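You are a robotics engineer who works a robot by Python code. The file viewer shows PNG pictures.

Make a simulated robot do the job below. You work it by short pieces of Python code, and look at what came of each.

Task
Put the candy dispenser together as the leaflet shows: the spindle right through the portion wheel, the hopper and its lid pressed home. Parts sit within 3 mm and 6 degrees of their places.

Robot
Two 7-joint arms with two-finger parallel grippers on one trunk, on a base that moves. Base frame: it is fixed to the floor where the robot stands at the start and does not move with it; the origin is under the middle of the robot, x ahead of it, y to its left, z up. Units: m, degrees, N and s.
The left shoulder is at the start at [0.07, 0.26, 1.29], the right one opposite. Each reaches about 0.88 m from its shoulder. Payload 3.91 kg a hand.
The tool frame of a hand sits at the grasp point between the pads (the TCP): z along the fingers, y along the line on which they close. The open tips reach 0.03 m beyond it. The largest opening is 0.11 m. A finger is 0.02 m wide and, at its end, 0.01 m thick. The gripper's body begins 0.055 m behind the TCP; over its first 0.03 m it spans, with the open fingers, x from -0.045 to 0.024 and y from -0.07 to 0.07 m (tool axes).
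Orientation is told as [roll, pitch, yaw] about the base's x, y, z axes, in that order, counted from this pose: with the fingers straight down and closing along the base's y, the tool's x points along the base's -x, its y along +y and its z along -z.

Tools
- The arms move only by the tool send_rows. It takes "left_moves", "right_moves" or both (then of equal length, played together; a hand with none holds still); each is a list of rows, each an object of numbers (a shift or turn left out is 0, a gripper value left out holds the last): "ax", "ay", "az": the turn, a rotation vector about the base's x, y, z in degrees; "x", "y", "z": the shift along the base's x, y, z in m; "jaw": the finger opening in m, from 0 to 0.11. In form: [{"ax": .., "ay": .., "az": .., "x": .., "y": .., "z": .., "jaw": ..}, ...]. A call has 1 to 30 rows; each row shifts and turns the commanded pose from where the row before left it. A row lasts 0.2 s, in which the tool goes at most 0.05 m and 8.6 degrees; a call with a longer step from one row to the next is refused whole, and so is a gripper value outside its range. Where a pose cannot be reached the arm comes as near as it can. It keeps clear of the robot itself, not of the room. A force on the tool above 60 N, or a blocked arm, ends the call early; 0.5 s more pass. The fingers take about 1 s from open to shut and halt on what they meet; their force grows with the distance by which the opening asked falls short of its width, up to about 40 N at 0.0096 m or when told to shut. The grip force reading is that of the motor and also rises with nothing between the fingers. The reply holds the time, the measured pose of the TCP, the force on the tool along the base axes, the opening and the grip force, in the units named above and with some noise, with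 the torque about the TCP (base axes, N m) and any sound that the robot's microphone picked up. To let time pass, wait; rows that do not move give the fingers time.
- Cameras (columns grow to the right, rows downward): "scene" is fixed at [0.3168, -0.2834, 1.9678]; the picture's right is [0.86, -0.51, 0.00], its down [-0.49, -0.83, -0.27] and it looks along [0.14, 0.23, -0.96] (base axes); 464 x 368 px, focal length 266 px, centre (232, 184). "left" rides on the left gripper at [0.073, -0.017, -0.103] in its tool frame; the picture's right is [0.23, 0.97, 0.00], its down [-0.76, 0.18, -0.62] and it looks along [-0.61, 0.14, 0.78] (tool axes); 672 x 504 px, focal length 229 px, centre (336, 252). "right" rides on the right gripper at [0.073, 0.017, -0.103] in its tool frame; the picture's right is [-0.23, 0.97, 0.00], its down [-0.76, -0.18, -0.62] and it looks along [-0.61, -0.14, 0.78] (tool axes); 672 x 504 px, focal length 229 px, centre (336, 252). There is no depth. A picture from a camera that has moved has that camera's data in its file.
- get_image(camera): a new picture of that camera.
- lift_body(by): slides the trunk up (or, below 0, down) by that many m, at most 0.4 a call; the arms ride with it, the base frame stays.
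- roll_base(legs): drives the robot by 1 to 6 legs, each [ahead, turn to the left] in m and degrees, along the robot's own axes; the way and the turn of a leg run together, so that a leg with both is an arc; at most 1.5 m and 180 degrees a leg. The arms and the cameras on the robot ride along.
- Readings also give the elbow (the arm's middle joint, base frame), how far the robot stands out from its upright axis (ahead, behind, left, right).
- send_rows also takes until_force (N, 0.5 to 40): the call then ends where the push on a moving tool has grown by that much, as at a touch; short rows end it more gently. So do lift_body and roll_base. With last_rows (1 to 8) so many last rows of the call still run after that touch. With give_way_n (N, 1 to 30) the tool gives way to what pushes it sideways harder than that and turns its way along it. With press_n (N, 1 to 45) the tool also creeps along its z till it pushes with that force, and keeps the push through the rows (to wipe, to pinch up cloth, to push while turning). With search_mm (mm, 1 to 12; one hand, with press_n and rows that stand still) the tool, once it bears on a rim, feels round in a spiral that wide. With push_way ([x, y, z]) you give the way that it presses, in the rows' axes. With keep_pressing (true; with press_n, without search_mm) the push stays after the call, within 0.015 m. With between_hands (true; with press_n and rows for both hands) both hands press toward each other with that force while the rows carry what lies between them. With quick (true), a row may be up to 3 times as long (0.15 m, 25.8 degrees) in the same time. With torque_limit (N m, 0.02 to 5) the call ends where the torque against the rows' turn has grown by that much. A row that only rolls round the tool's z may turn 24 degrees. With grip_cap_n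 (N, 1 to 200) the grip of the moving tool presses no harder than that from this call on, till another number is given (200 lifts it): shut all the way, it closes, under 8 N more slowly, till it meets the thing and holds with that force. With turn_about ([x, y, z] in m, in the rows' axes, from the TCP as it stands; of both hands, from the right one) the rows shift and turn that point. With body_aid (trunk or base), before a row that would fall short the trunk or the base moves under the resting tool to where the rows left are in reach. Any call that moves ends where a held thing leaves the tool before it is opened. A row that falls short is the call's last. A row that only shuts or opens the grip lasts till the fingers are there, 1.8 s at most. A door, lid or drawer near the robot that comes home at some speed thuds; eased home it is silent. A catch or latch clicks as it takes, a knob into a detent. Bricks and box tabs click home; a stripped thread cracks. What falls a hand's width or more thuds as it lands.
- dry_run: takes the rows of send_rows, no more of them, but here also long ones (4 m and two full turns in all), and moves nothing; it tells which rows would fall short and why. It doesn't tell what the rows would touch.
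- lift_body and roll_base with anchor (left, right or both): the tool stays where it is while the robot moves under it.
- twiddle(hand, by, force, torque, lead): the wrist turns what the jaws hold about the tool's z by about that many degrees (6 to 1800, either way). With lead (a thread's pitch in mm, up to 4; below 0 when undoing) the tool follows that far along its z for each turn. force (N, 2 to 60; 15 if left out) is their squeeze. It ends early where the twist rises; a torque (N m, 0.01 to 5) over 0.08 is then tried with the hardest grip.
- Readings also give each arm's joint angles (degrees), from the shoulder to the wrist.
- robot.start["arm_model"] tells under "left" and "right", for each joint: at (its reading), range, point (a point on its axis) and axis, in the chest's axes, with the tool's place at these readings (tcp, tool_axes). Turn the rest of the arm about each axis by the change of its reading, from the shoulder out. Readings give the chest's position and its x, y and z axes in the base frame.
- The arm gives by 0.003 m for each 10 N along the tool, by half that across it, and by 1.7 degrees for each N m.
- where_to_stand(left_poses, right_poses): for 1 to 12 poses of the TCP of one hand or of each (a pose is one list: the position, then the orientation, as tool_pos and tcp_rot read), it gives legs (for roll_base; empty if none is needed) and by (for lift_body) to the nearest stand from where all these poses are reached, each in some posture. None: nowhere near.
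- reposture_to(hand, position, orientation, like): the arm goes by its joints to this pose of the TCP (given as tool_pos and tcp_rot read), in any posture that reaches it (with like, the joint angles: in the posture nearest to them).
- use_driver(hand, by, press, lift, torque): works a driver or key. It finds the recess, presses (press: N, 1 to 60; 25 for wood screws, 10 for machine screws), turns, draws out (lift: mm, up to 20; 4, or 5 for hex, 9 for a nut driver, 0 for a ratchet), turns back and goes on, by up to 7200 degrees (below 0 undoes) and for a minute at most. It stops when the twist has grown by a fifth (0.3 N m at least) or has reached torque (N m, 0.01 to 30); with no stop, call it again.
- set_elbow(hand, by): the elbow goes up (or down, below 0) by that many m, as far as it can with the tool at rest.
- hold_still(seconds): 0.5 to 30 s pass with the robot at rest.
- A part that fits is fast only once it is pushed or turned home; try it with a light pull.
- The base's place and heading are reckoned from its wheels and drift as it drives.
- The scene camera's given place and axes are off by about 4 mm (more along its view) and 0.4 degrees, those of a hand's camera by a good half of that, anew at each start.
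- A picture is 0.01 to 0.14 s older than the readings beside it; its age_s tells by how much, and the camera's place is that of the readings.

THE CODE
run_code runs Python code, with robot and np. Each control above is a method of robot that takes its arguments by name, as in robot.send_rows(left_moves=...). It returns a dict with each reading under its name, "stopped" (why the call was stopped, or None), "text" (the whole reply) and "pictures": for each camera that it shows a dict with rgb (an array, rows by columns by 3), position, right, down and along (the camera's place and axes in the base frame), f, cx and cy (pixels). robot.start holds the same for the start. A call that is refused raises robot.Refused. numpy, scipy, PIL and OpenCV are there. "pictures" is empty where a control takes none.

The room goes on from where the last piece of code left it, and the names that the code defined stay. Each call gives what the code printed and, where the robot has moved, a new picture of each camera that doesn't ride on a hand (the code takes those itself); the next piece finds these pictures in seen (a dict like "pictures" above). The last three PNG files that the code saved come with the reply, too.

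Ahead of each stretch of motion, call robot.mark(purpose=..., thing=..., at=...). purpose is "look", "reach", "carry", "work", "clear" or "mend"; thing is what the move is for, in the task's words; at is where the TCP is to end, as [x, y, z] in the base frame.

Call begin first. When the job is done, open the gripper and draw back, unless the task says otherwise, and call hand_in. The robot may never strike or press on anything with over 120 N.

Request:
begin()

```text
The code runs in /workdir/runs/start0.
clock: 0.0
left_tool_pos: [0.5361, 0.3354, 1.0874]
left_tcp_rot: [0.1, 0.0, 0.1]
left_contact_force: [-0.6, 0.4, 0.2]
left_torque: [-0.01, 0.03, 0.0]
left_width: 0.1099
left_gripper_force: 0.0
left_joint angles: [109.0, -23.5, 108.8, 98.7, 76.5, 15.5, -164.2]
left_elbow: [0.4087, 0.1377, 1.397]
right_tool_pos: [0.368, -0.1167, 1.1109]
right_tcp_rot: [0.0, 0.0, 0.0]
right_contact_force: [-0.4, -0.6, 0.3]
right_torque: [0.03, -0.01, 0.0]
right_width: 0.1097
right_gripper_force: 0.2
right_joint angles: [105.9, 18.1, -88.6, 134.7, -83.6, 15.1, -152.3]
right_elbow: [0.4235, -0.3475, 1.3912]
trunk travel left (down, up): [-0.8, 0.14]
robot x, y, heading: [-0.0006, -0.0013, -0.0]
stands out: [0.584, 0.284, 0.406, 0.416]
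chest position: [0.0001, -0.0004, 1.29]
chest axes: [[1.0, 0.0, -0.0002], [0.0, 1.0, 0.0], [0.0002, 0.0, 1.0]]
at 0 s; pictures: scene
```

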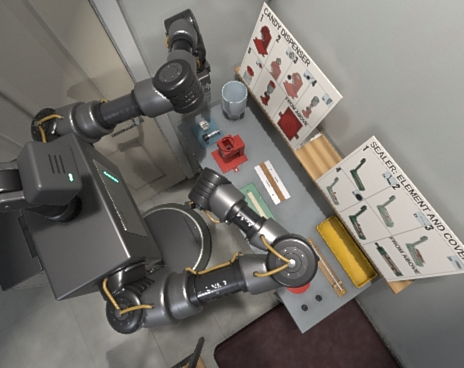

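```python
from PIL import Image
import json
print(robot.start.keys())
print(robot.start['arm_model'])
def save(p,name,scale=1,crop=None):
    im=Image.fromarray(p['rgb'])
    if crop: im=im.crop(crop)
    if scale!=1: im=im.resize((int(im.width*scale),int(im.height*scale)),Image.LANCZOS)
    im.save(name)
S=robot.get_image(camera='scene')['pictures']['scene']
L=robot.get_image(camera='left')['pictures']['left']
R=robot.get_image(camera='right')['pictures']['right']
save(S,'s.png',3); save(L,'l.png',2); save(R,'r.png',2)
for p in (S,L,R): print({k:v for k,v in p.items() if k!='rgb'})
```

```text
dict_keys(['stopped', 'text', 'clock', 'left_tool_pos', 'left_tcp_rot', 'left_contact_force', 'left_torque', 'left_width', 'left_gripper_force', 'left_joint angles', 'left_elbow', 'right_tool_pos', 'right_tcp_rot', 'right_contact_force', 'right_torque', 'right_width', 'right_gripper_force', 'right_joint angles', 'right_elbow', 'trunk travel left (down, up)', 'robot x, y, heading', 'stands out', 'chest position', 'chest axes', 'pictures', 'arm_model'])
{'left': {'at': [108.98, -23.49, 108.81, 98.72, 76.48, 15.5, -164.2], 'range': [[-66.0, 170.0], [-23.0, 147.0], [-147.0, 147.0], [2.0, 144.0], [-84.0, 84.0], [-115.0, 115.0], [-172.0, 172.0]], 'point': [[0.0698, 0.1878, 0.0001], [0.0698, 0.2602, 0.0001], [0.1682, 0.2149, 0.034], [0.4122, 0.1363, 0.1074], [0.5164, 0.3413, 0.0634], [0.5363, 0.3356, -0.0113], [0.5363, 0.3356, -0.0663]], 'axis': [[0.0, -1.0, 0.0], [-0.3254, 0.0, 0.9456], [-0.8672, 0.3986, -0.2984], [-0.1865, 0.2957, 0.9369], [-0.9272, 0.2624, -0.2674], [0.2723, 0.9622, 0.0], [-0.0001, 0.0, 1.0]], 'slides': [False, False, False, False, False, False, False], 'tcp': [0.5363, 0.3356, -0.2013], 'tool_axes': [[-1.0, 0.0, -0.0001], [0.0, 1.0, 0.0], [0.0001, 0.0, -1.0]]}, 'right':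 {'at': [105.9, 18.08, -88.61, 134.73, -83.65, 15.14, -152.34], 'range': [[-66.0, 170.0], [-23.0, 147.0], [-147.0, 147.0], [2.0, 144.0], [-84.0, 84.0], [-115.0, 115.0], [-172.0, 172.0]], 'point': [[0.0698, -0.1878, 0.0001], [0.0698, -0.2601, 0.0001], [0.1735, -0.2954, 0.0297], [0.4247, -0.3481, 0.102], [0.35, -0.1268, 0.0855], [0.368, -0.1174, 0.0106], [0.368, -0.1174, -0.0444]], 'axis': [[0.0, -1.0, 0.0], [0.2741, 0.0, -0.9617], [0.9142, -0.3104, 0.2606], [-0.2813, -0.0231, 0.9593], [0.8548, 0.4483, 0.2614], [-0.4645, 0.8856, 0.0004], [0.0, 0.0005, -1.0]], 'slides': [False, False, False, False, False, False, False], 'tcp': [0.368, -0.1173, -0.1794], 'tool_axes': [[-1.0, -0.0003, 0.0], [-0.0003, 1.0, 0.0005], [0.0, 0.0005, -1.0]]}}
{'position': array([ 0.3168, -0.2834,  1.9678]), 'right': array([ 0.8614, -0.5079,  0.    ]), 'down': array([-0.4891, -0.8295, -0.2695]), 'along': array([ 0.1369,  0.2322, -0.963 ]), 'f': 265.5, 'cx': 232.0, 'cy': 184.0, 'age_s': 0.068}
{'position': array([0.4641, 0.3178, 1.1931]), 'right': array([-2.264e-01,  9.740e-01, -6.000e-04]), 'down': array([0.7625, 0.1776, 0.6222]), 'along': array([ 0.6061,  0.1405, -0.7828]), 'f': 229.3, 'cx': 336.0, 'cy': 252.0, 'age_s': 0.03}
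{'position': array([ 0.2965, -0.1011,  1.2124]), 'right': array([ 2.271e-01,  9.739e-01, -4.000e-04]), 'down': array([ 0.7606, -0.1771,  0.6246]), 'along': array([ 0.6082, -0.1421, -0.7809]), 'f': 229.3, 'cx': 336.0, 'cy': 252.0, 'age_s': 0.05}
at 0 s; pictures: s.png, l.png, r.png
```

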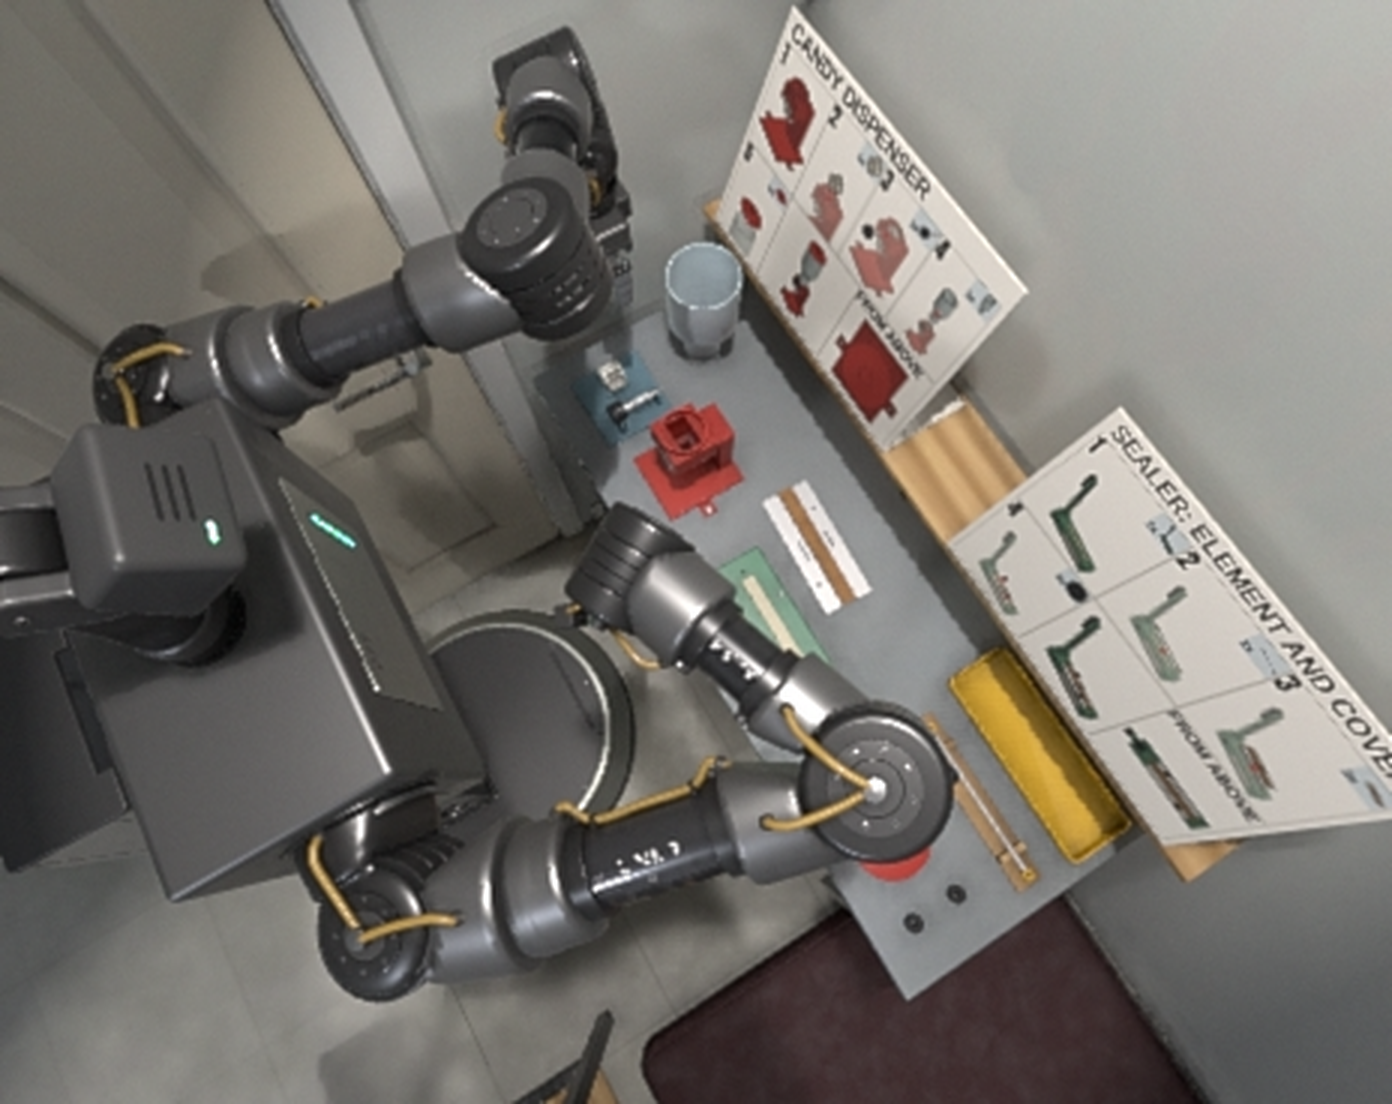

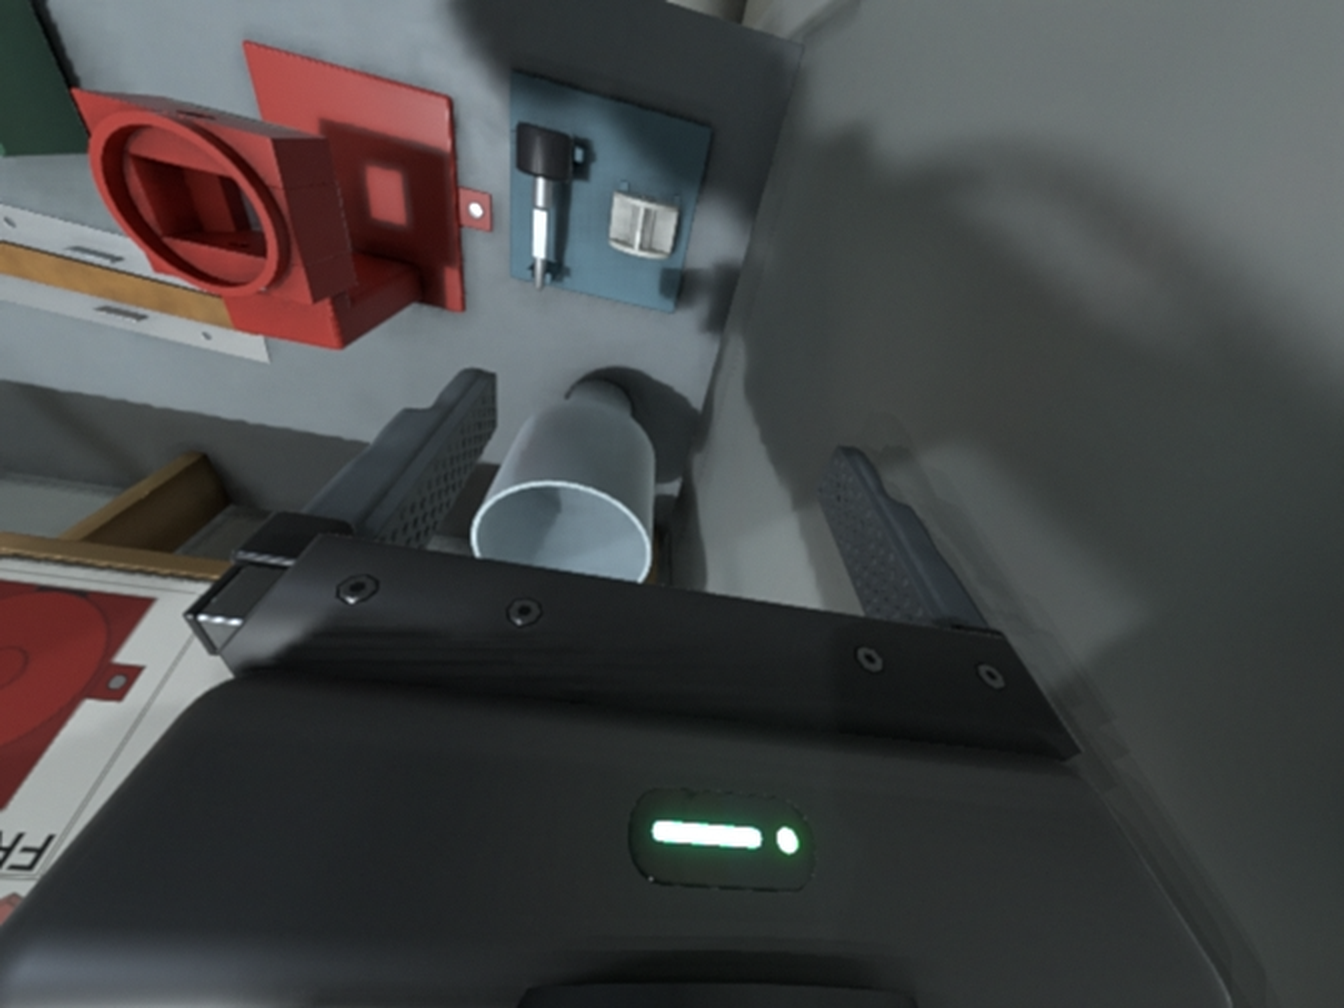

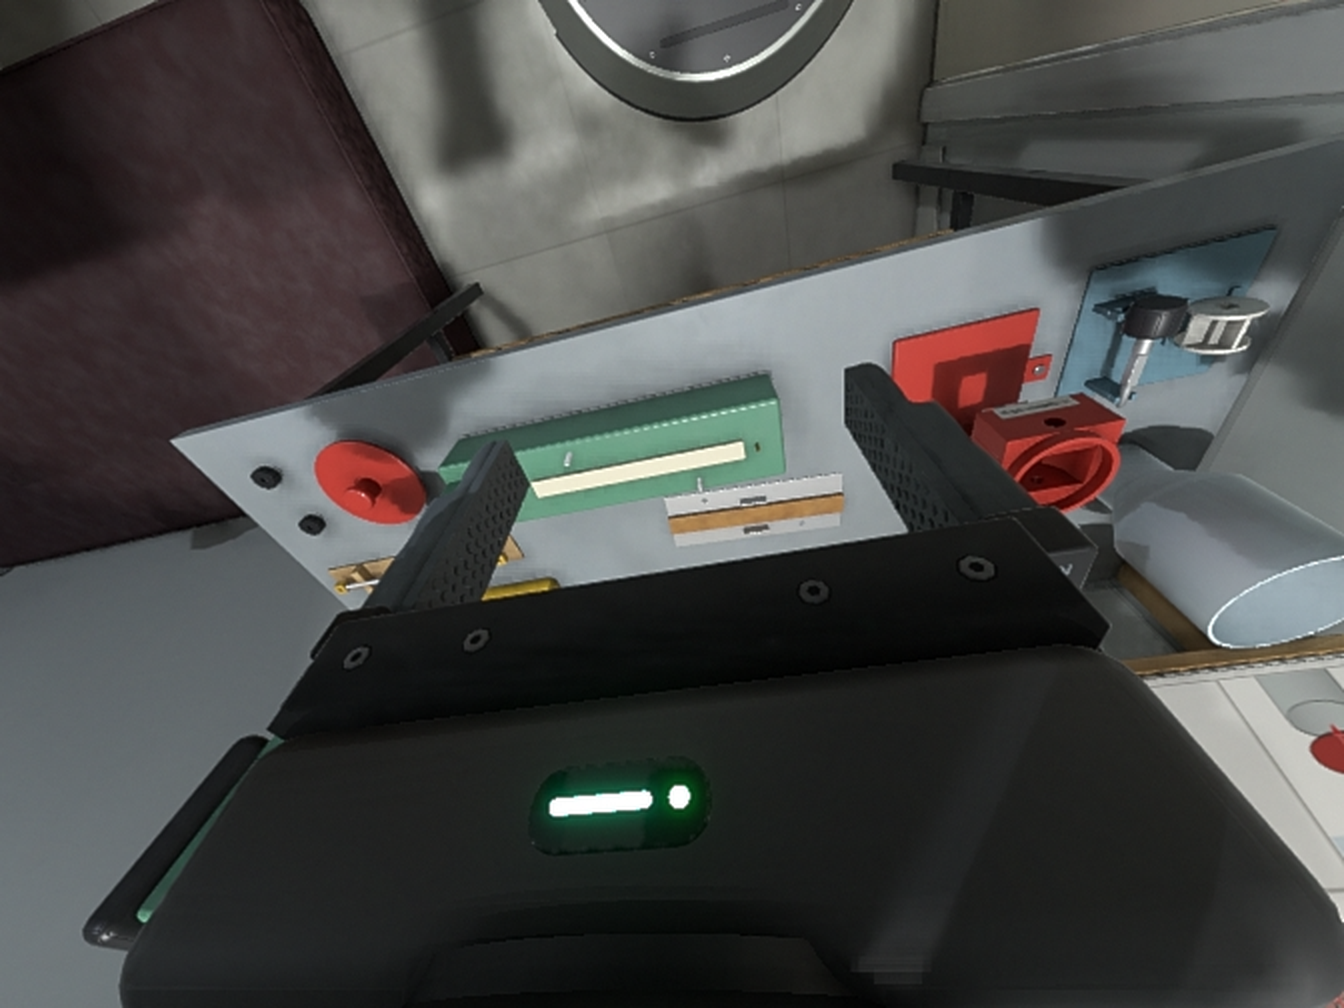

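```python
import cv2
def avg(cam,n=8):
    ps=[robot.get_image(camera=cam)['pictures'][cam] for _ in range(n)]
    p=dict(ps[-1]); p['rgb']=np.mean([q['rgb'].astype(float) for q in ps],0).round().astype(np.uint8)
    for k in ('position','right','down','along'): p[k]=np.mean([q[k] for q in ps],0)
    return p
S0=avg('scene');L0=avg('left');R0=avg('right')
# rectify leaflet
src=np.float32([[794,8],[1026,292],[888,448],[715,225]])/3
H=cv2.getPerspectiveTransform(src,np.float32([[0,0],[1400,0],[1400,1000],[0,1000]]))
Image.fromarray(cv2.warpPerspective(S0['rgb'],H,(1400,1000),flags=cv2.INTER_CUBIC)).save('leaf.png')
save(L0,'l.png',4,(20,0,380,310)); save(R0,'r.png',5,(420,100,672,340))
```

```text
at 0 s; pictures: leaf.png, l.png, r.png
```

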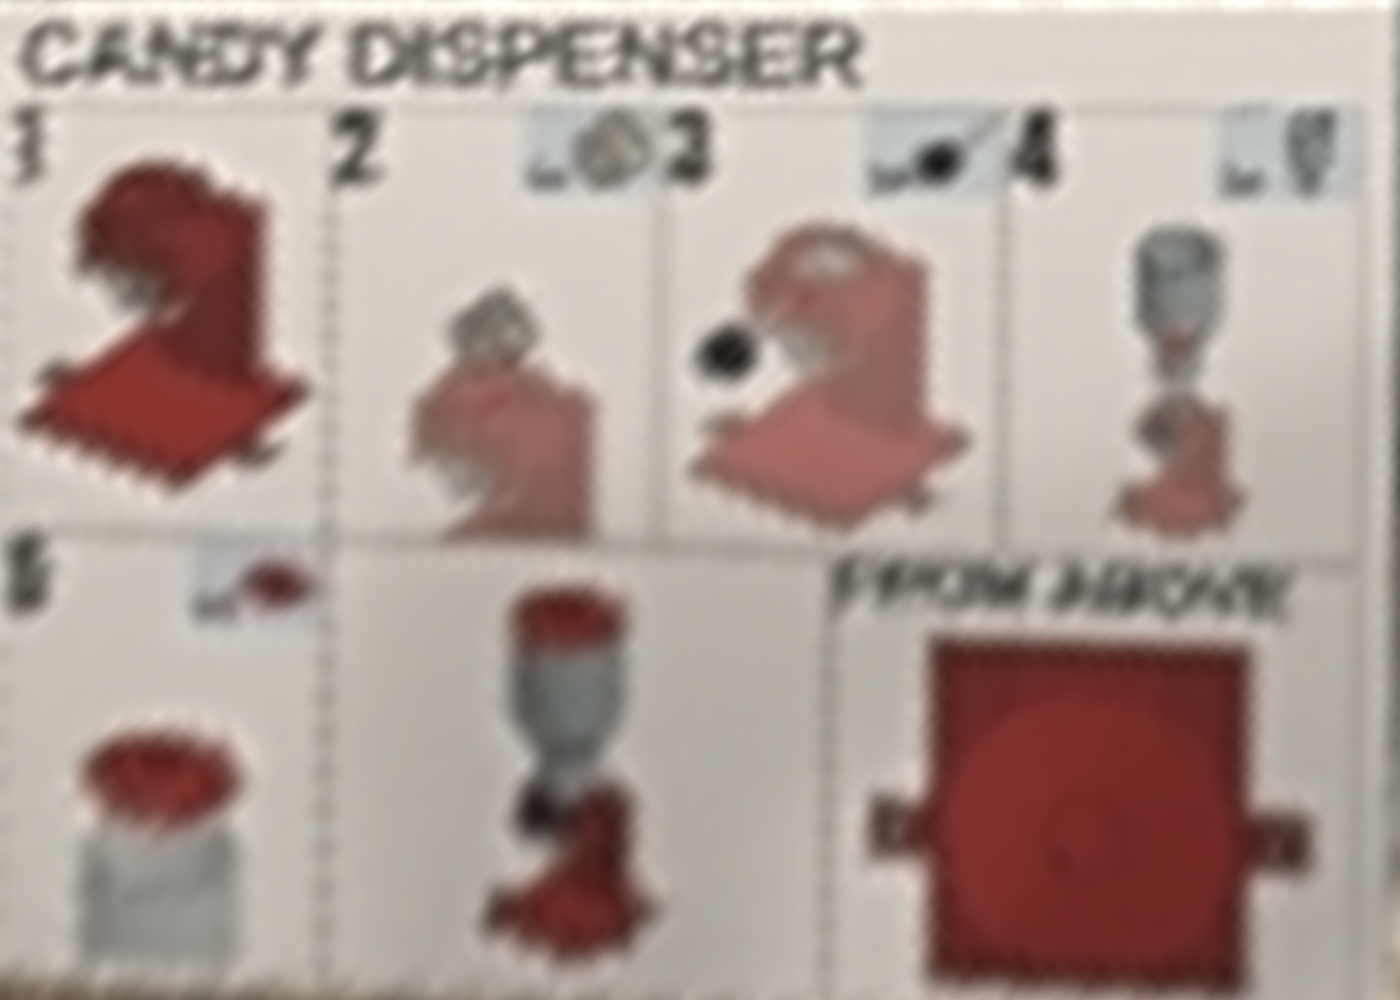

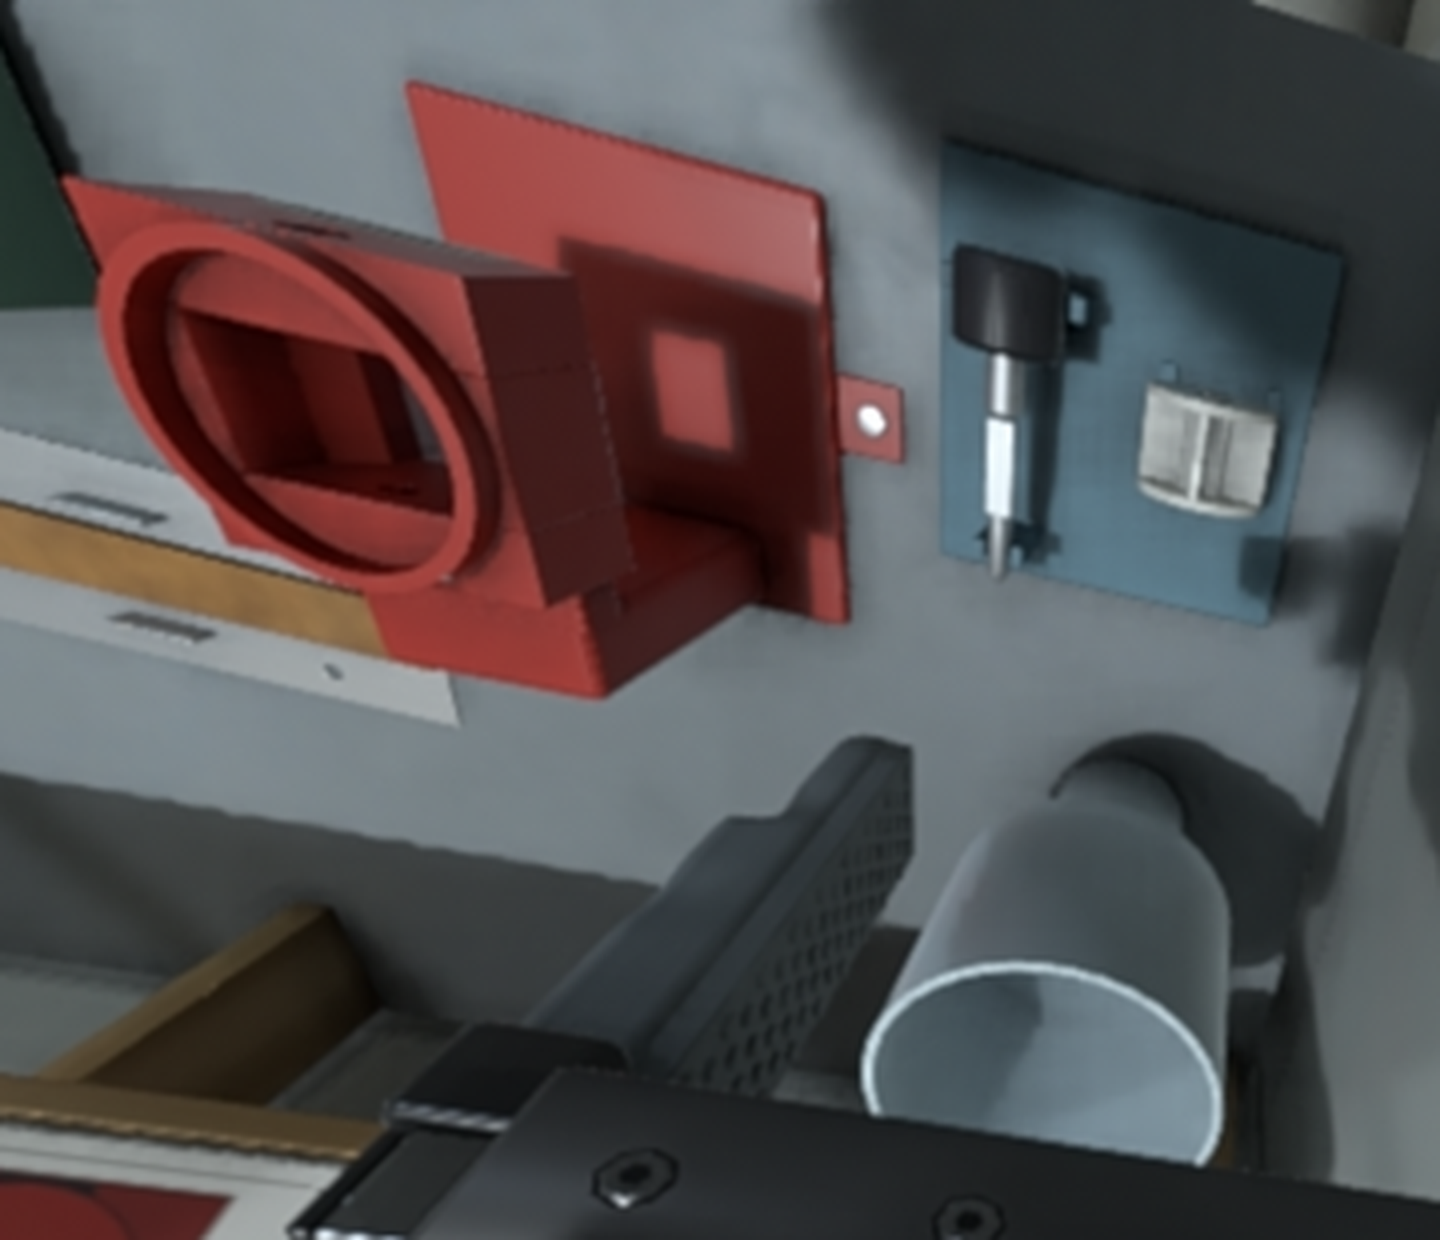

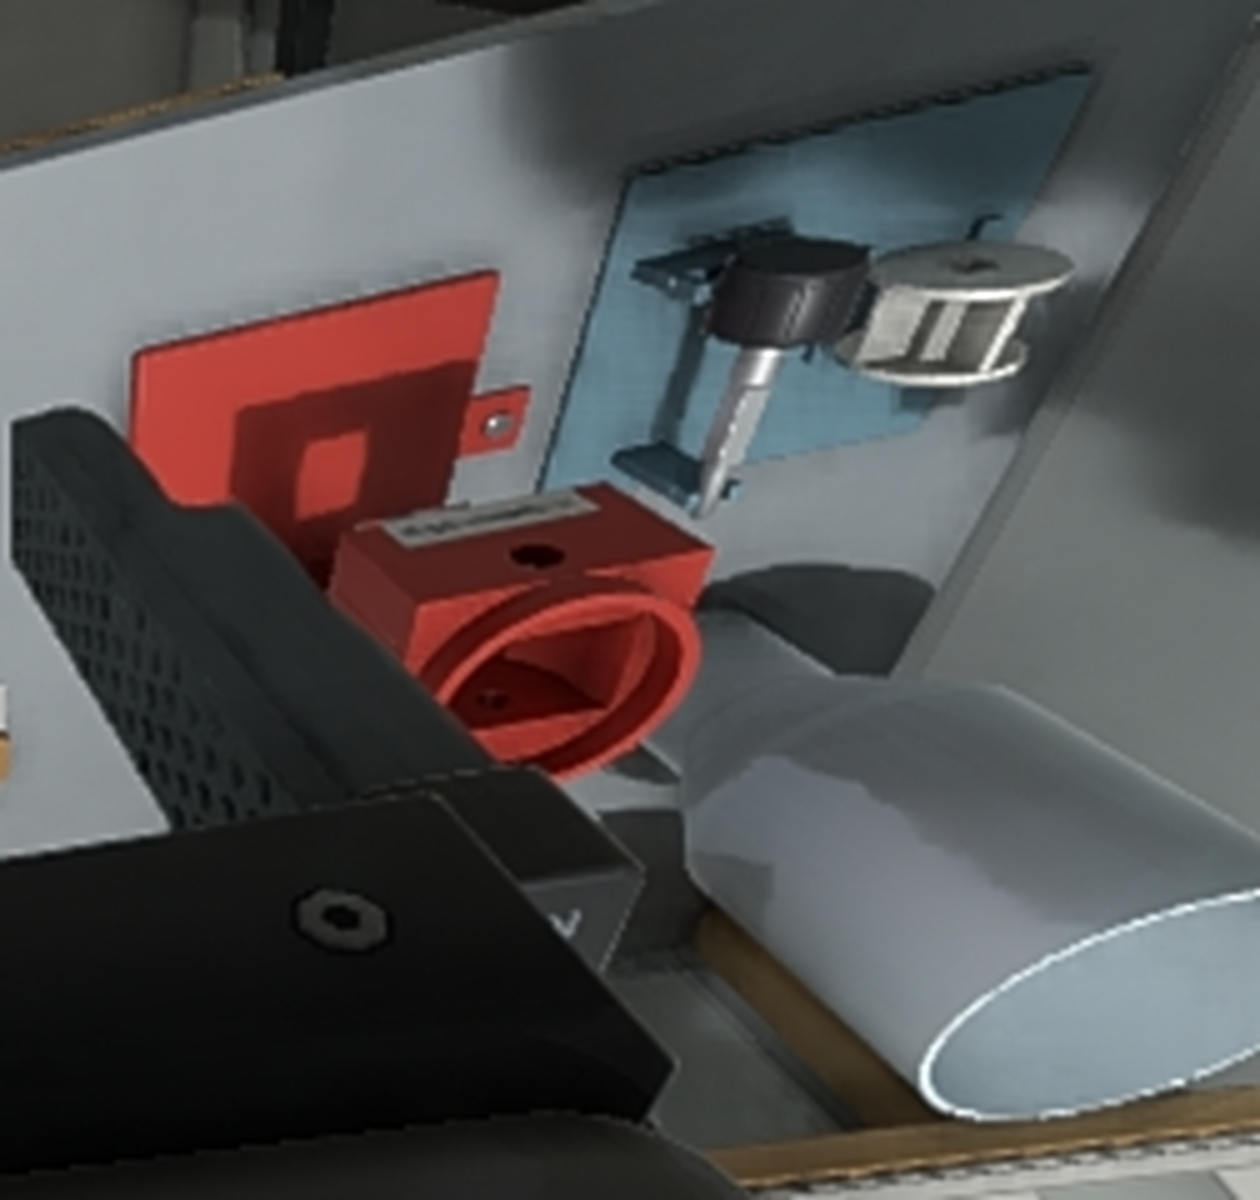

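```python
from scipy.spatial.transform import Rotation as Rot
from scipy.optimize import least_squares
np.set_printoptions(precision=4,suppress=True,linewidth=150)
def ray(p,u,v):
    d=p['along']+p['right']*(u-p['cx'])/p['f']+p['down']*(v-p['cy'])/p['f']
    return np.array(p['position']),d/np.linalg.norm(d)
def proj(p,X):
    d=np.atleast_2d(X)-p['position']; z=d@p['along']
    return np.stack([p['cx']+p['f']*(d@p['right'])/z,p['cy']+p['f']*(d@p['down'])/z],-1)
def tri(*obs):
    A=np.zeros((3,3));b=np.zeros(3);rs=[ray(p,*uv) for p,uv in obs]
    for o,d in rs:
        M=np.eye(3)-np.outer(d,d);A+=M;b+=M@o
    X=np.linalg.solve(A,b)
    return X,np.array([np.linalg.norm(np.cross(X-o,d)) for o,d in rs])
def onz(p,uv,z):
    o,d=ray(p,*uv);return o+d*(z-o[2])/d[2]
def onax(p,uv,ax,val):
    o,d=ray(p,*uv);return o+d*(val-o[ax])/d[ax]
l=lambda u,v:(L0,(u/4+20,v/4)); r=lambda u,v:(R0,(u/5+420,v/5+100)); s=lambda u,v:(S0,(u/3,v/3))
for n,o in dict(plateFR=(l(408,83),r(133,357)),plateFL=(l(820,195),r(497,272)),screw=(l(870,420),r(497,425)),
  topFR=(l(63,178),r(415,603)),topFL=(l(463,277),r(713,548)),botFL=(l(572,275),r(603,483)),hole=(l(312,232),r(537,555)),
  rearhole=(l(400,489),r(492,699)),
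  trayFR=(l(945,140),r(630,178)),trayFL=(l(1342,255),r(1095,66)),tip=(l(998,580),r(703,515)),
  pocketBR=(l(243,476),r(470,725)),
  ).items(): print(n,*tri(*o))
save(S0,'s.png',10,(180,70,270,180))
save(L0,'l.png',10,(245,25,365,160)); save(R0,'r.png',12,(535,130,645,215))
```

```text
plateFR [0.4783 0.0573 0.8064] [0.001 0.001]
plateFL [0.4765 0.1756 0.8059] [0.0009 0.0009]
screw [0.535  0.1892 0.8062] [0.0007 0.0007]
topFR [0.5026 0.0805 0.9463] [0.0005 0.0005]
topFL [0.5022 0.1528 0.9455] [0.0002 0.0002]
botFL [0.5022 0.1522 0.9057] [0.0005 0.0005]
hole [0.5024 0.1169 0.9353] [0.0004 0.0004]
rearhole [0.5522 0.118  0.9345] [0.0003 0.0003]
trayFR [0.4553 0.2128 0.8026] [0.0018 0.0018]
trayFL [0.4534 0.3407 0.8037] [0.0011 0.0011]
tip [0.5678 0.244  0.8409] [0. 0.]
pocketBR [0.5481 0.1004 0.9527] [0.0035 0.0035]
at 0 s; pictures: s.png, l.png, r.png
```

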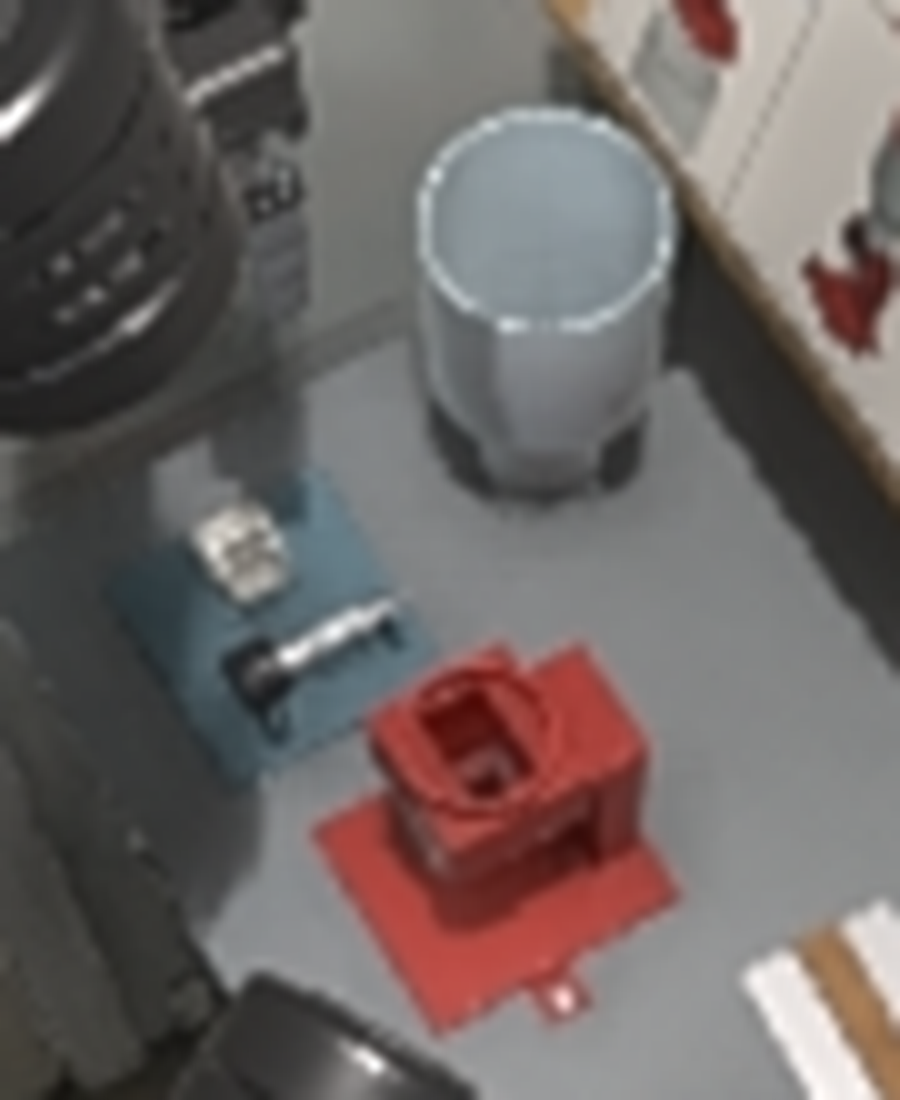

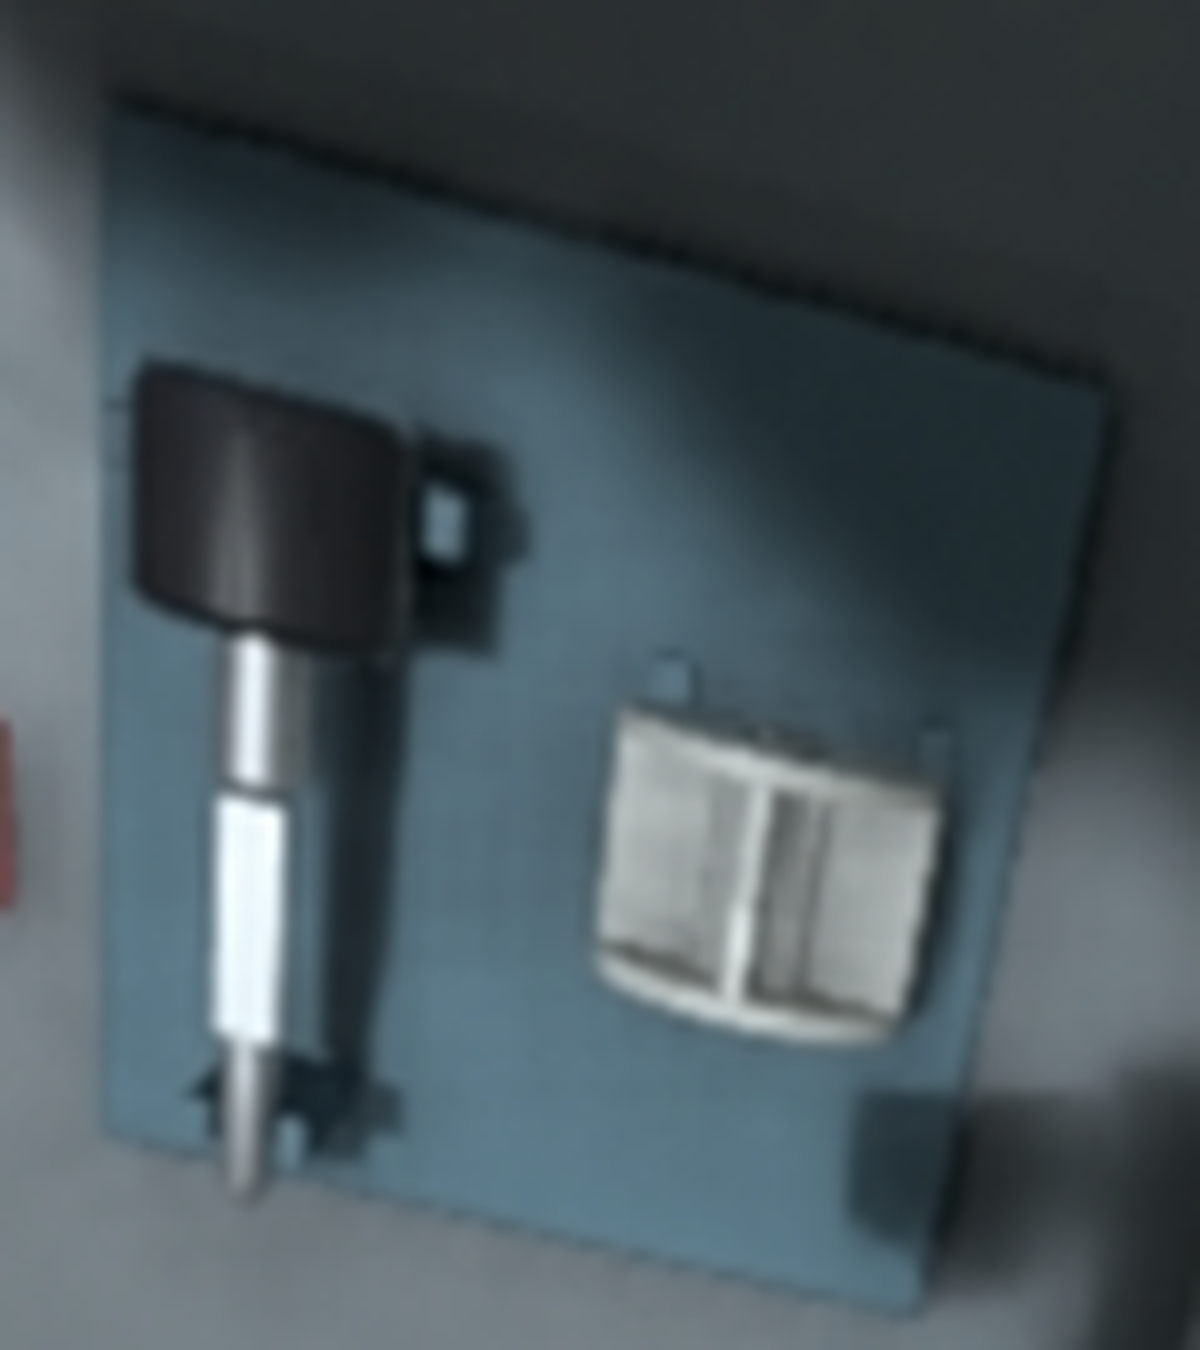

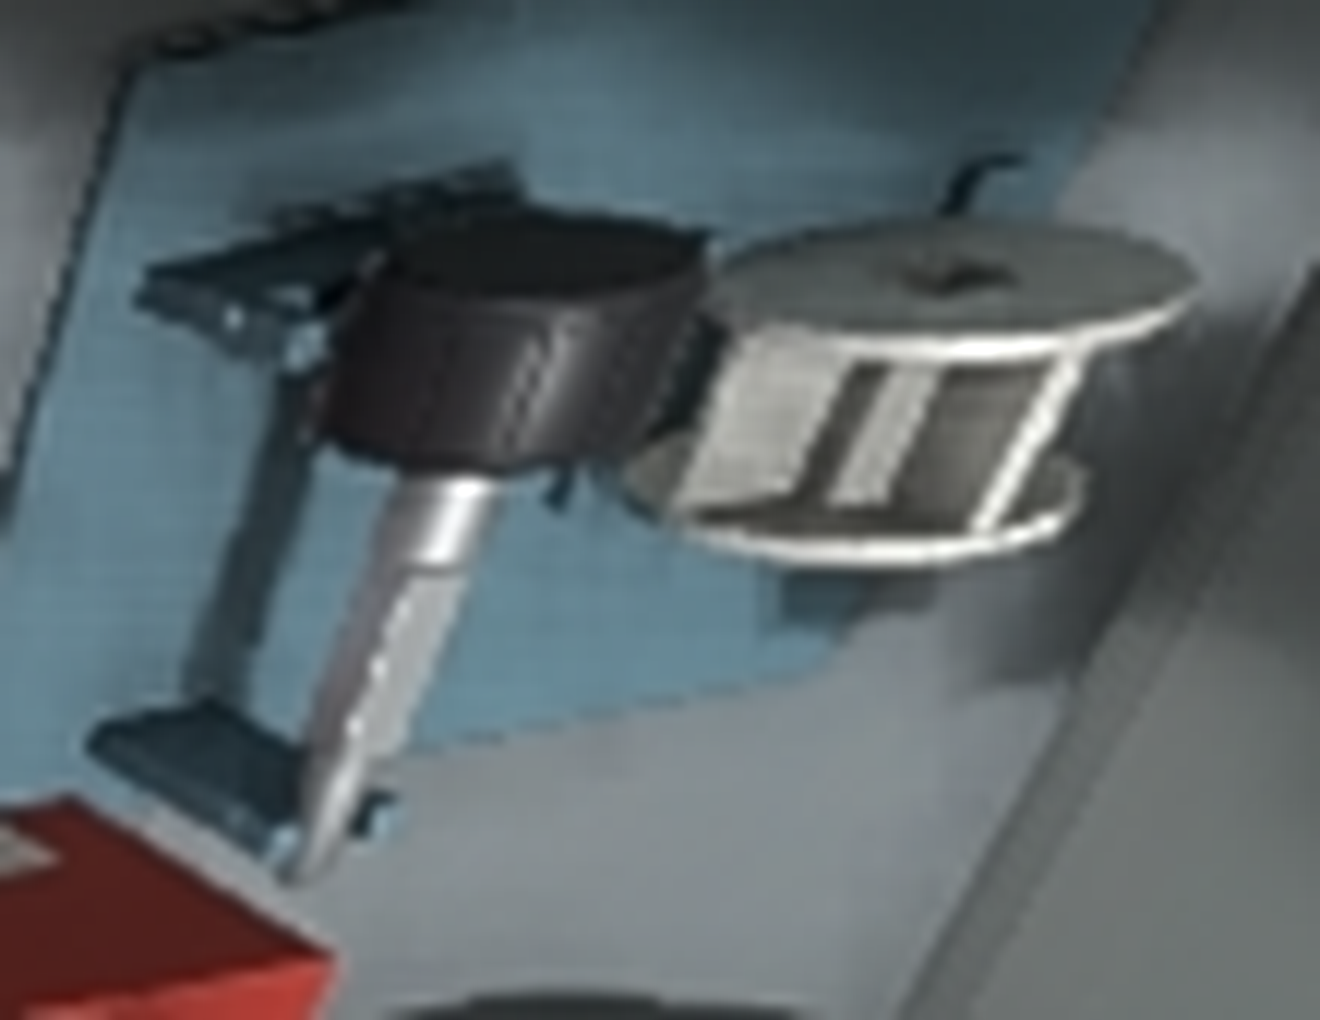

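```python
l2=lambda u,v:(L0,(u/10+245,v/10+25)); r2=lambda u,v:(R0,(u/12+535,v/12+130)); s2=lambda u,v:(S0,(u/10+180,v/10+70))
for n,o in dict(wheelF=(l2(772,738),r2(950,275)),vaneF=(l2(762,785),r2(1072,352)),vaneB=(l2(730,1000),r2(985,525)),
  sqF=(l2(252,797),r2(435,572)),sqB=(l2(245,1040),r2(378,760)),tip=(l2(243,1205),r2(305,880)),knobF=(l2(270,395),r2(555,250))).items(): print(n,*tri(*o))
def fitcirc(obs,x0,ax=2):
    def f(x):
        out=[]
        for p,uv in obs:
            X=onax(p,uv,ax,x[ax]); out.append(np.linalg.norm(X-x[:3])-x[3])
        return out
    r_=least_squares(f,x0); return r_.x,np.abs(r_.fun).max()
print('hopper rim',fitcirc([l(866,1070),l(930,985),l(1030,967),l(1150,1005),l(1218,1100),l(1205,1160),r(925,1080),r(1000,1119),r(1130,1098),r(1000,983),r(1130,925),r(1255,892)],[0.65,0.3,1.0,0.045]))
print('hopper rim scene',fitcirc([s2(424,220),s2(545,113),s2(670,225),s2(545,327),s2(460,300),s2(635,145),l(866,1070),l(930,985),l(1030,967),l(1150,1005),l(1218,1100)],[0.65,0.3,1.0,0.045]))
print('collar outer',fitcirc([l(100,300),l(190,222),l(330,272),l(450,400),l(478,510),l(385,592),l(200,490),r(698,645),r(620,593),r(500,650),r(640,735),r(565,780)],[0.53,0.12,0.955,0.035]))
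print('collar inner',fitcirc([l(123,310),l(195,247),l(320,290),l(430,410),l(453,510),l(380,572),l(220,480),r(682,650),r(620,607),r(510,660),r(625,728)],[0.53,0.12,0.955,0.03]))
print('wheel front',fitcirc([r2(1200,275),r2(960,213),r2(760,245),r2(950,337),r2(1100,325),r2(780,328)],[0.51,0.3,0.83,0.022],ax=0))
for z in (0.803,0.81): print([onz(*q,z) for q in (l(1055,795),l(1120,757),l(1183,815))])
save(R0,'r.png',10,(110,195,240,300)); save(S0,'s.png',10,(260,250,350,335)); save(L0,'l.png',10,(30,35,185,180))
```

```text
wheelF [0.4983 0.3063 0.8287] [0.0007 0.0007]
vaneF [0.5022 0.3065 0.8476] [0.0012 0.0012]
vaneB [0.5263 0.3071 0.8474] [0.0004 0.0004]
sqF [0.5187 0.2424 0.843 ] [0.001 0.001]
sqB [0.5466 0.2436 0.8448] [0.0006 0.0006]
tip [0.5685 0.2438 0.841 ] [0.0001 0.0001]
knobF [0.477  0.2423 0.8413] [0.0005 0.0005]
hopper rim (array([0.676 , 0.2975, 0.988 , 0.0538]), np.float64(0.001752574594115354))
hopper rim scene (array([0.6717, 0.2963, 0.9902, 0.0521]), np.float64(0.002044786450502774))
collar outer (array([0.536 , 0.1187, 0.9569, 0.0333]), np.float64(0.0036382411749490626))
collar inner (array([0.5351, 0.1189, 0.9572, 0.0284]), np.float64(0.00403660655293319))
wheel front (array([ 0.2965, -0.1011,  1.2124,  0.    ]), np.float64(1.0825845437310922e-10))
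[array([0.6663, 0.2662, 0.803 ]), array([0.6413, 0.2928, 0.803 ]), array([0.6629, 0.3251, 0.803 ])]
[array([0.6627, 0.2671, 0.81  ]), array([0.6382, 0.2933, 0.81  ]), array([0.6593, 0.325 , 0.81  ])]
at 0 s; pictures: r.png, s.png, l.png
```

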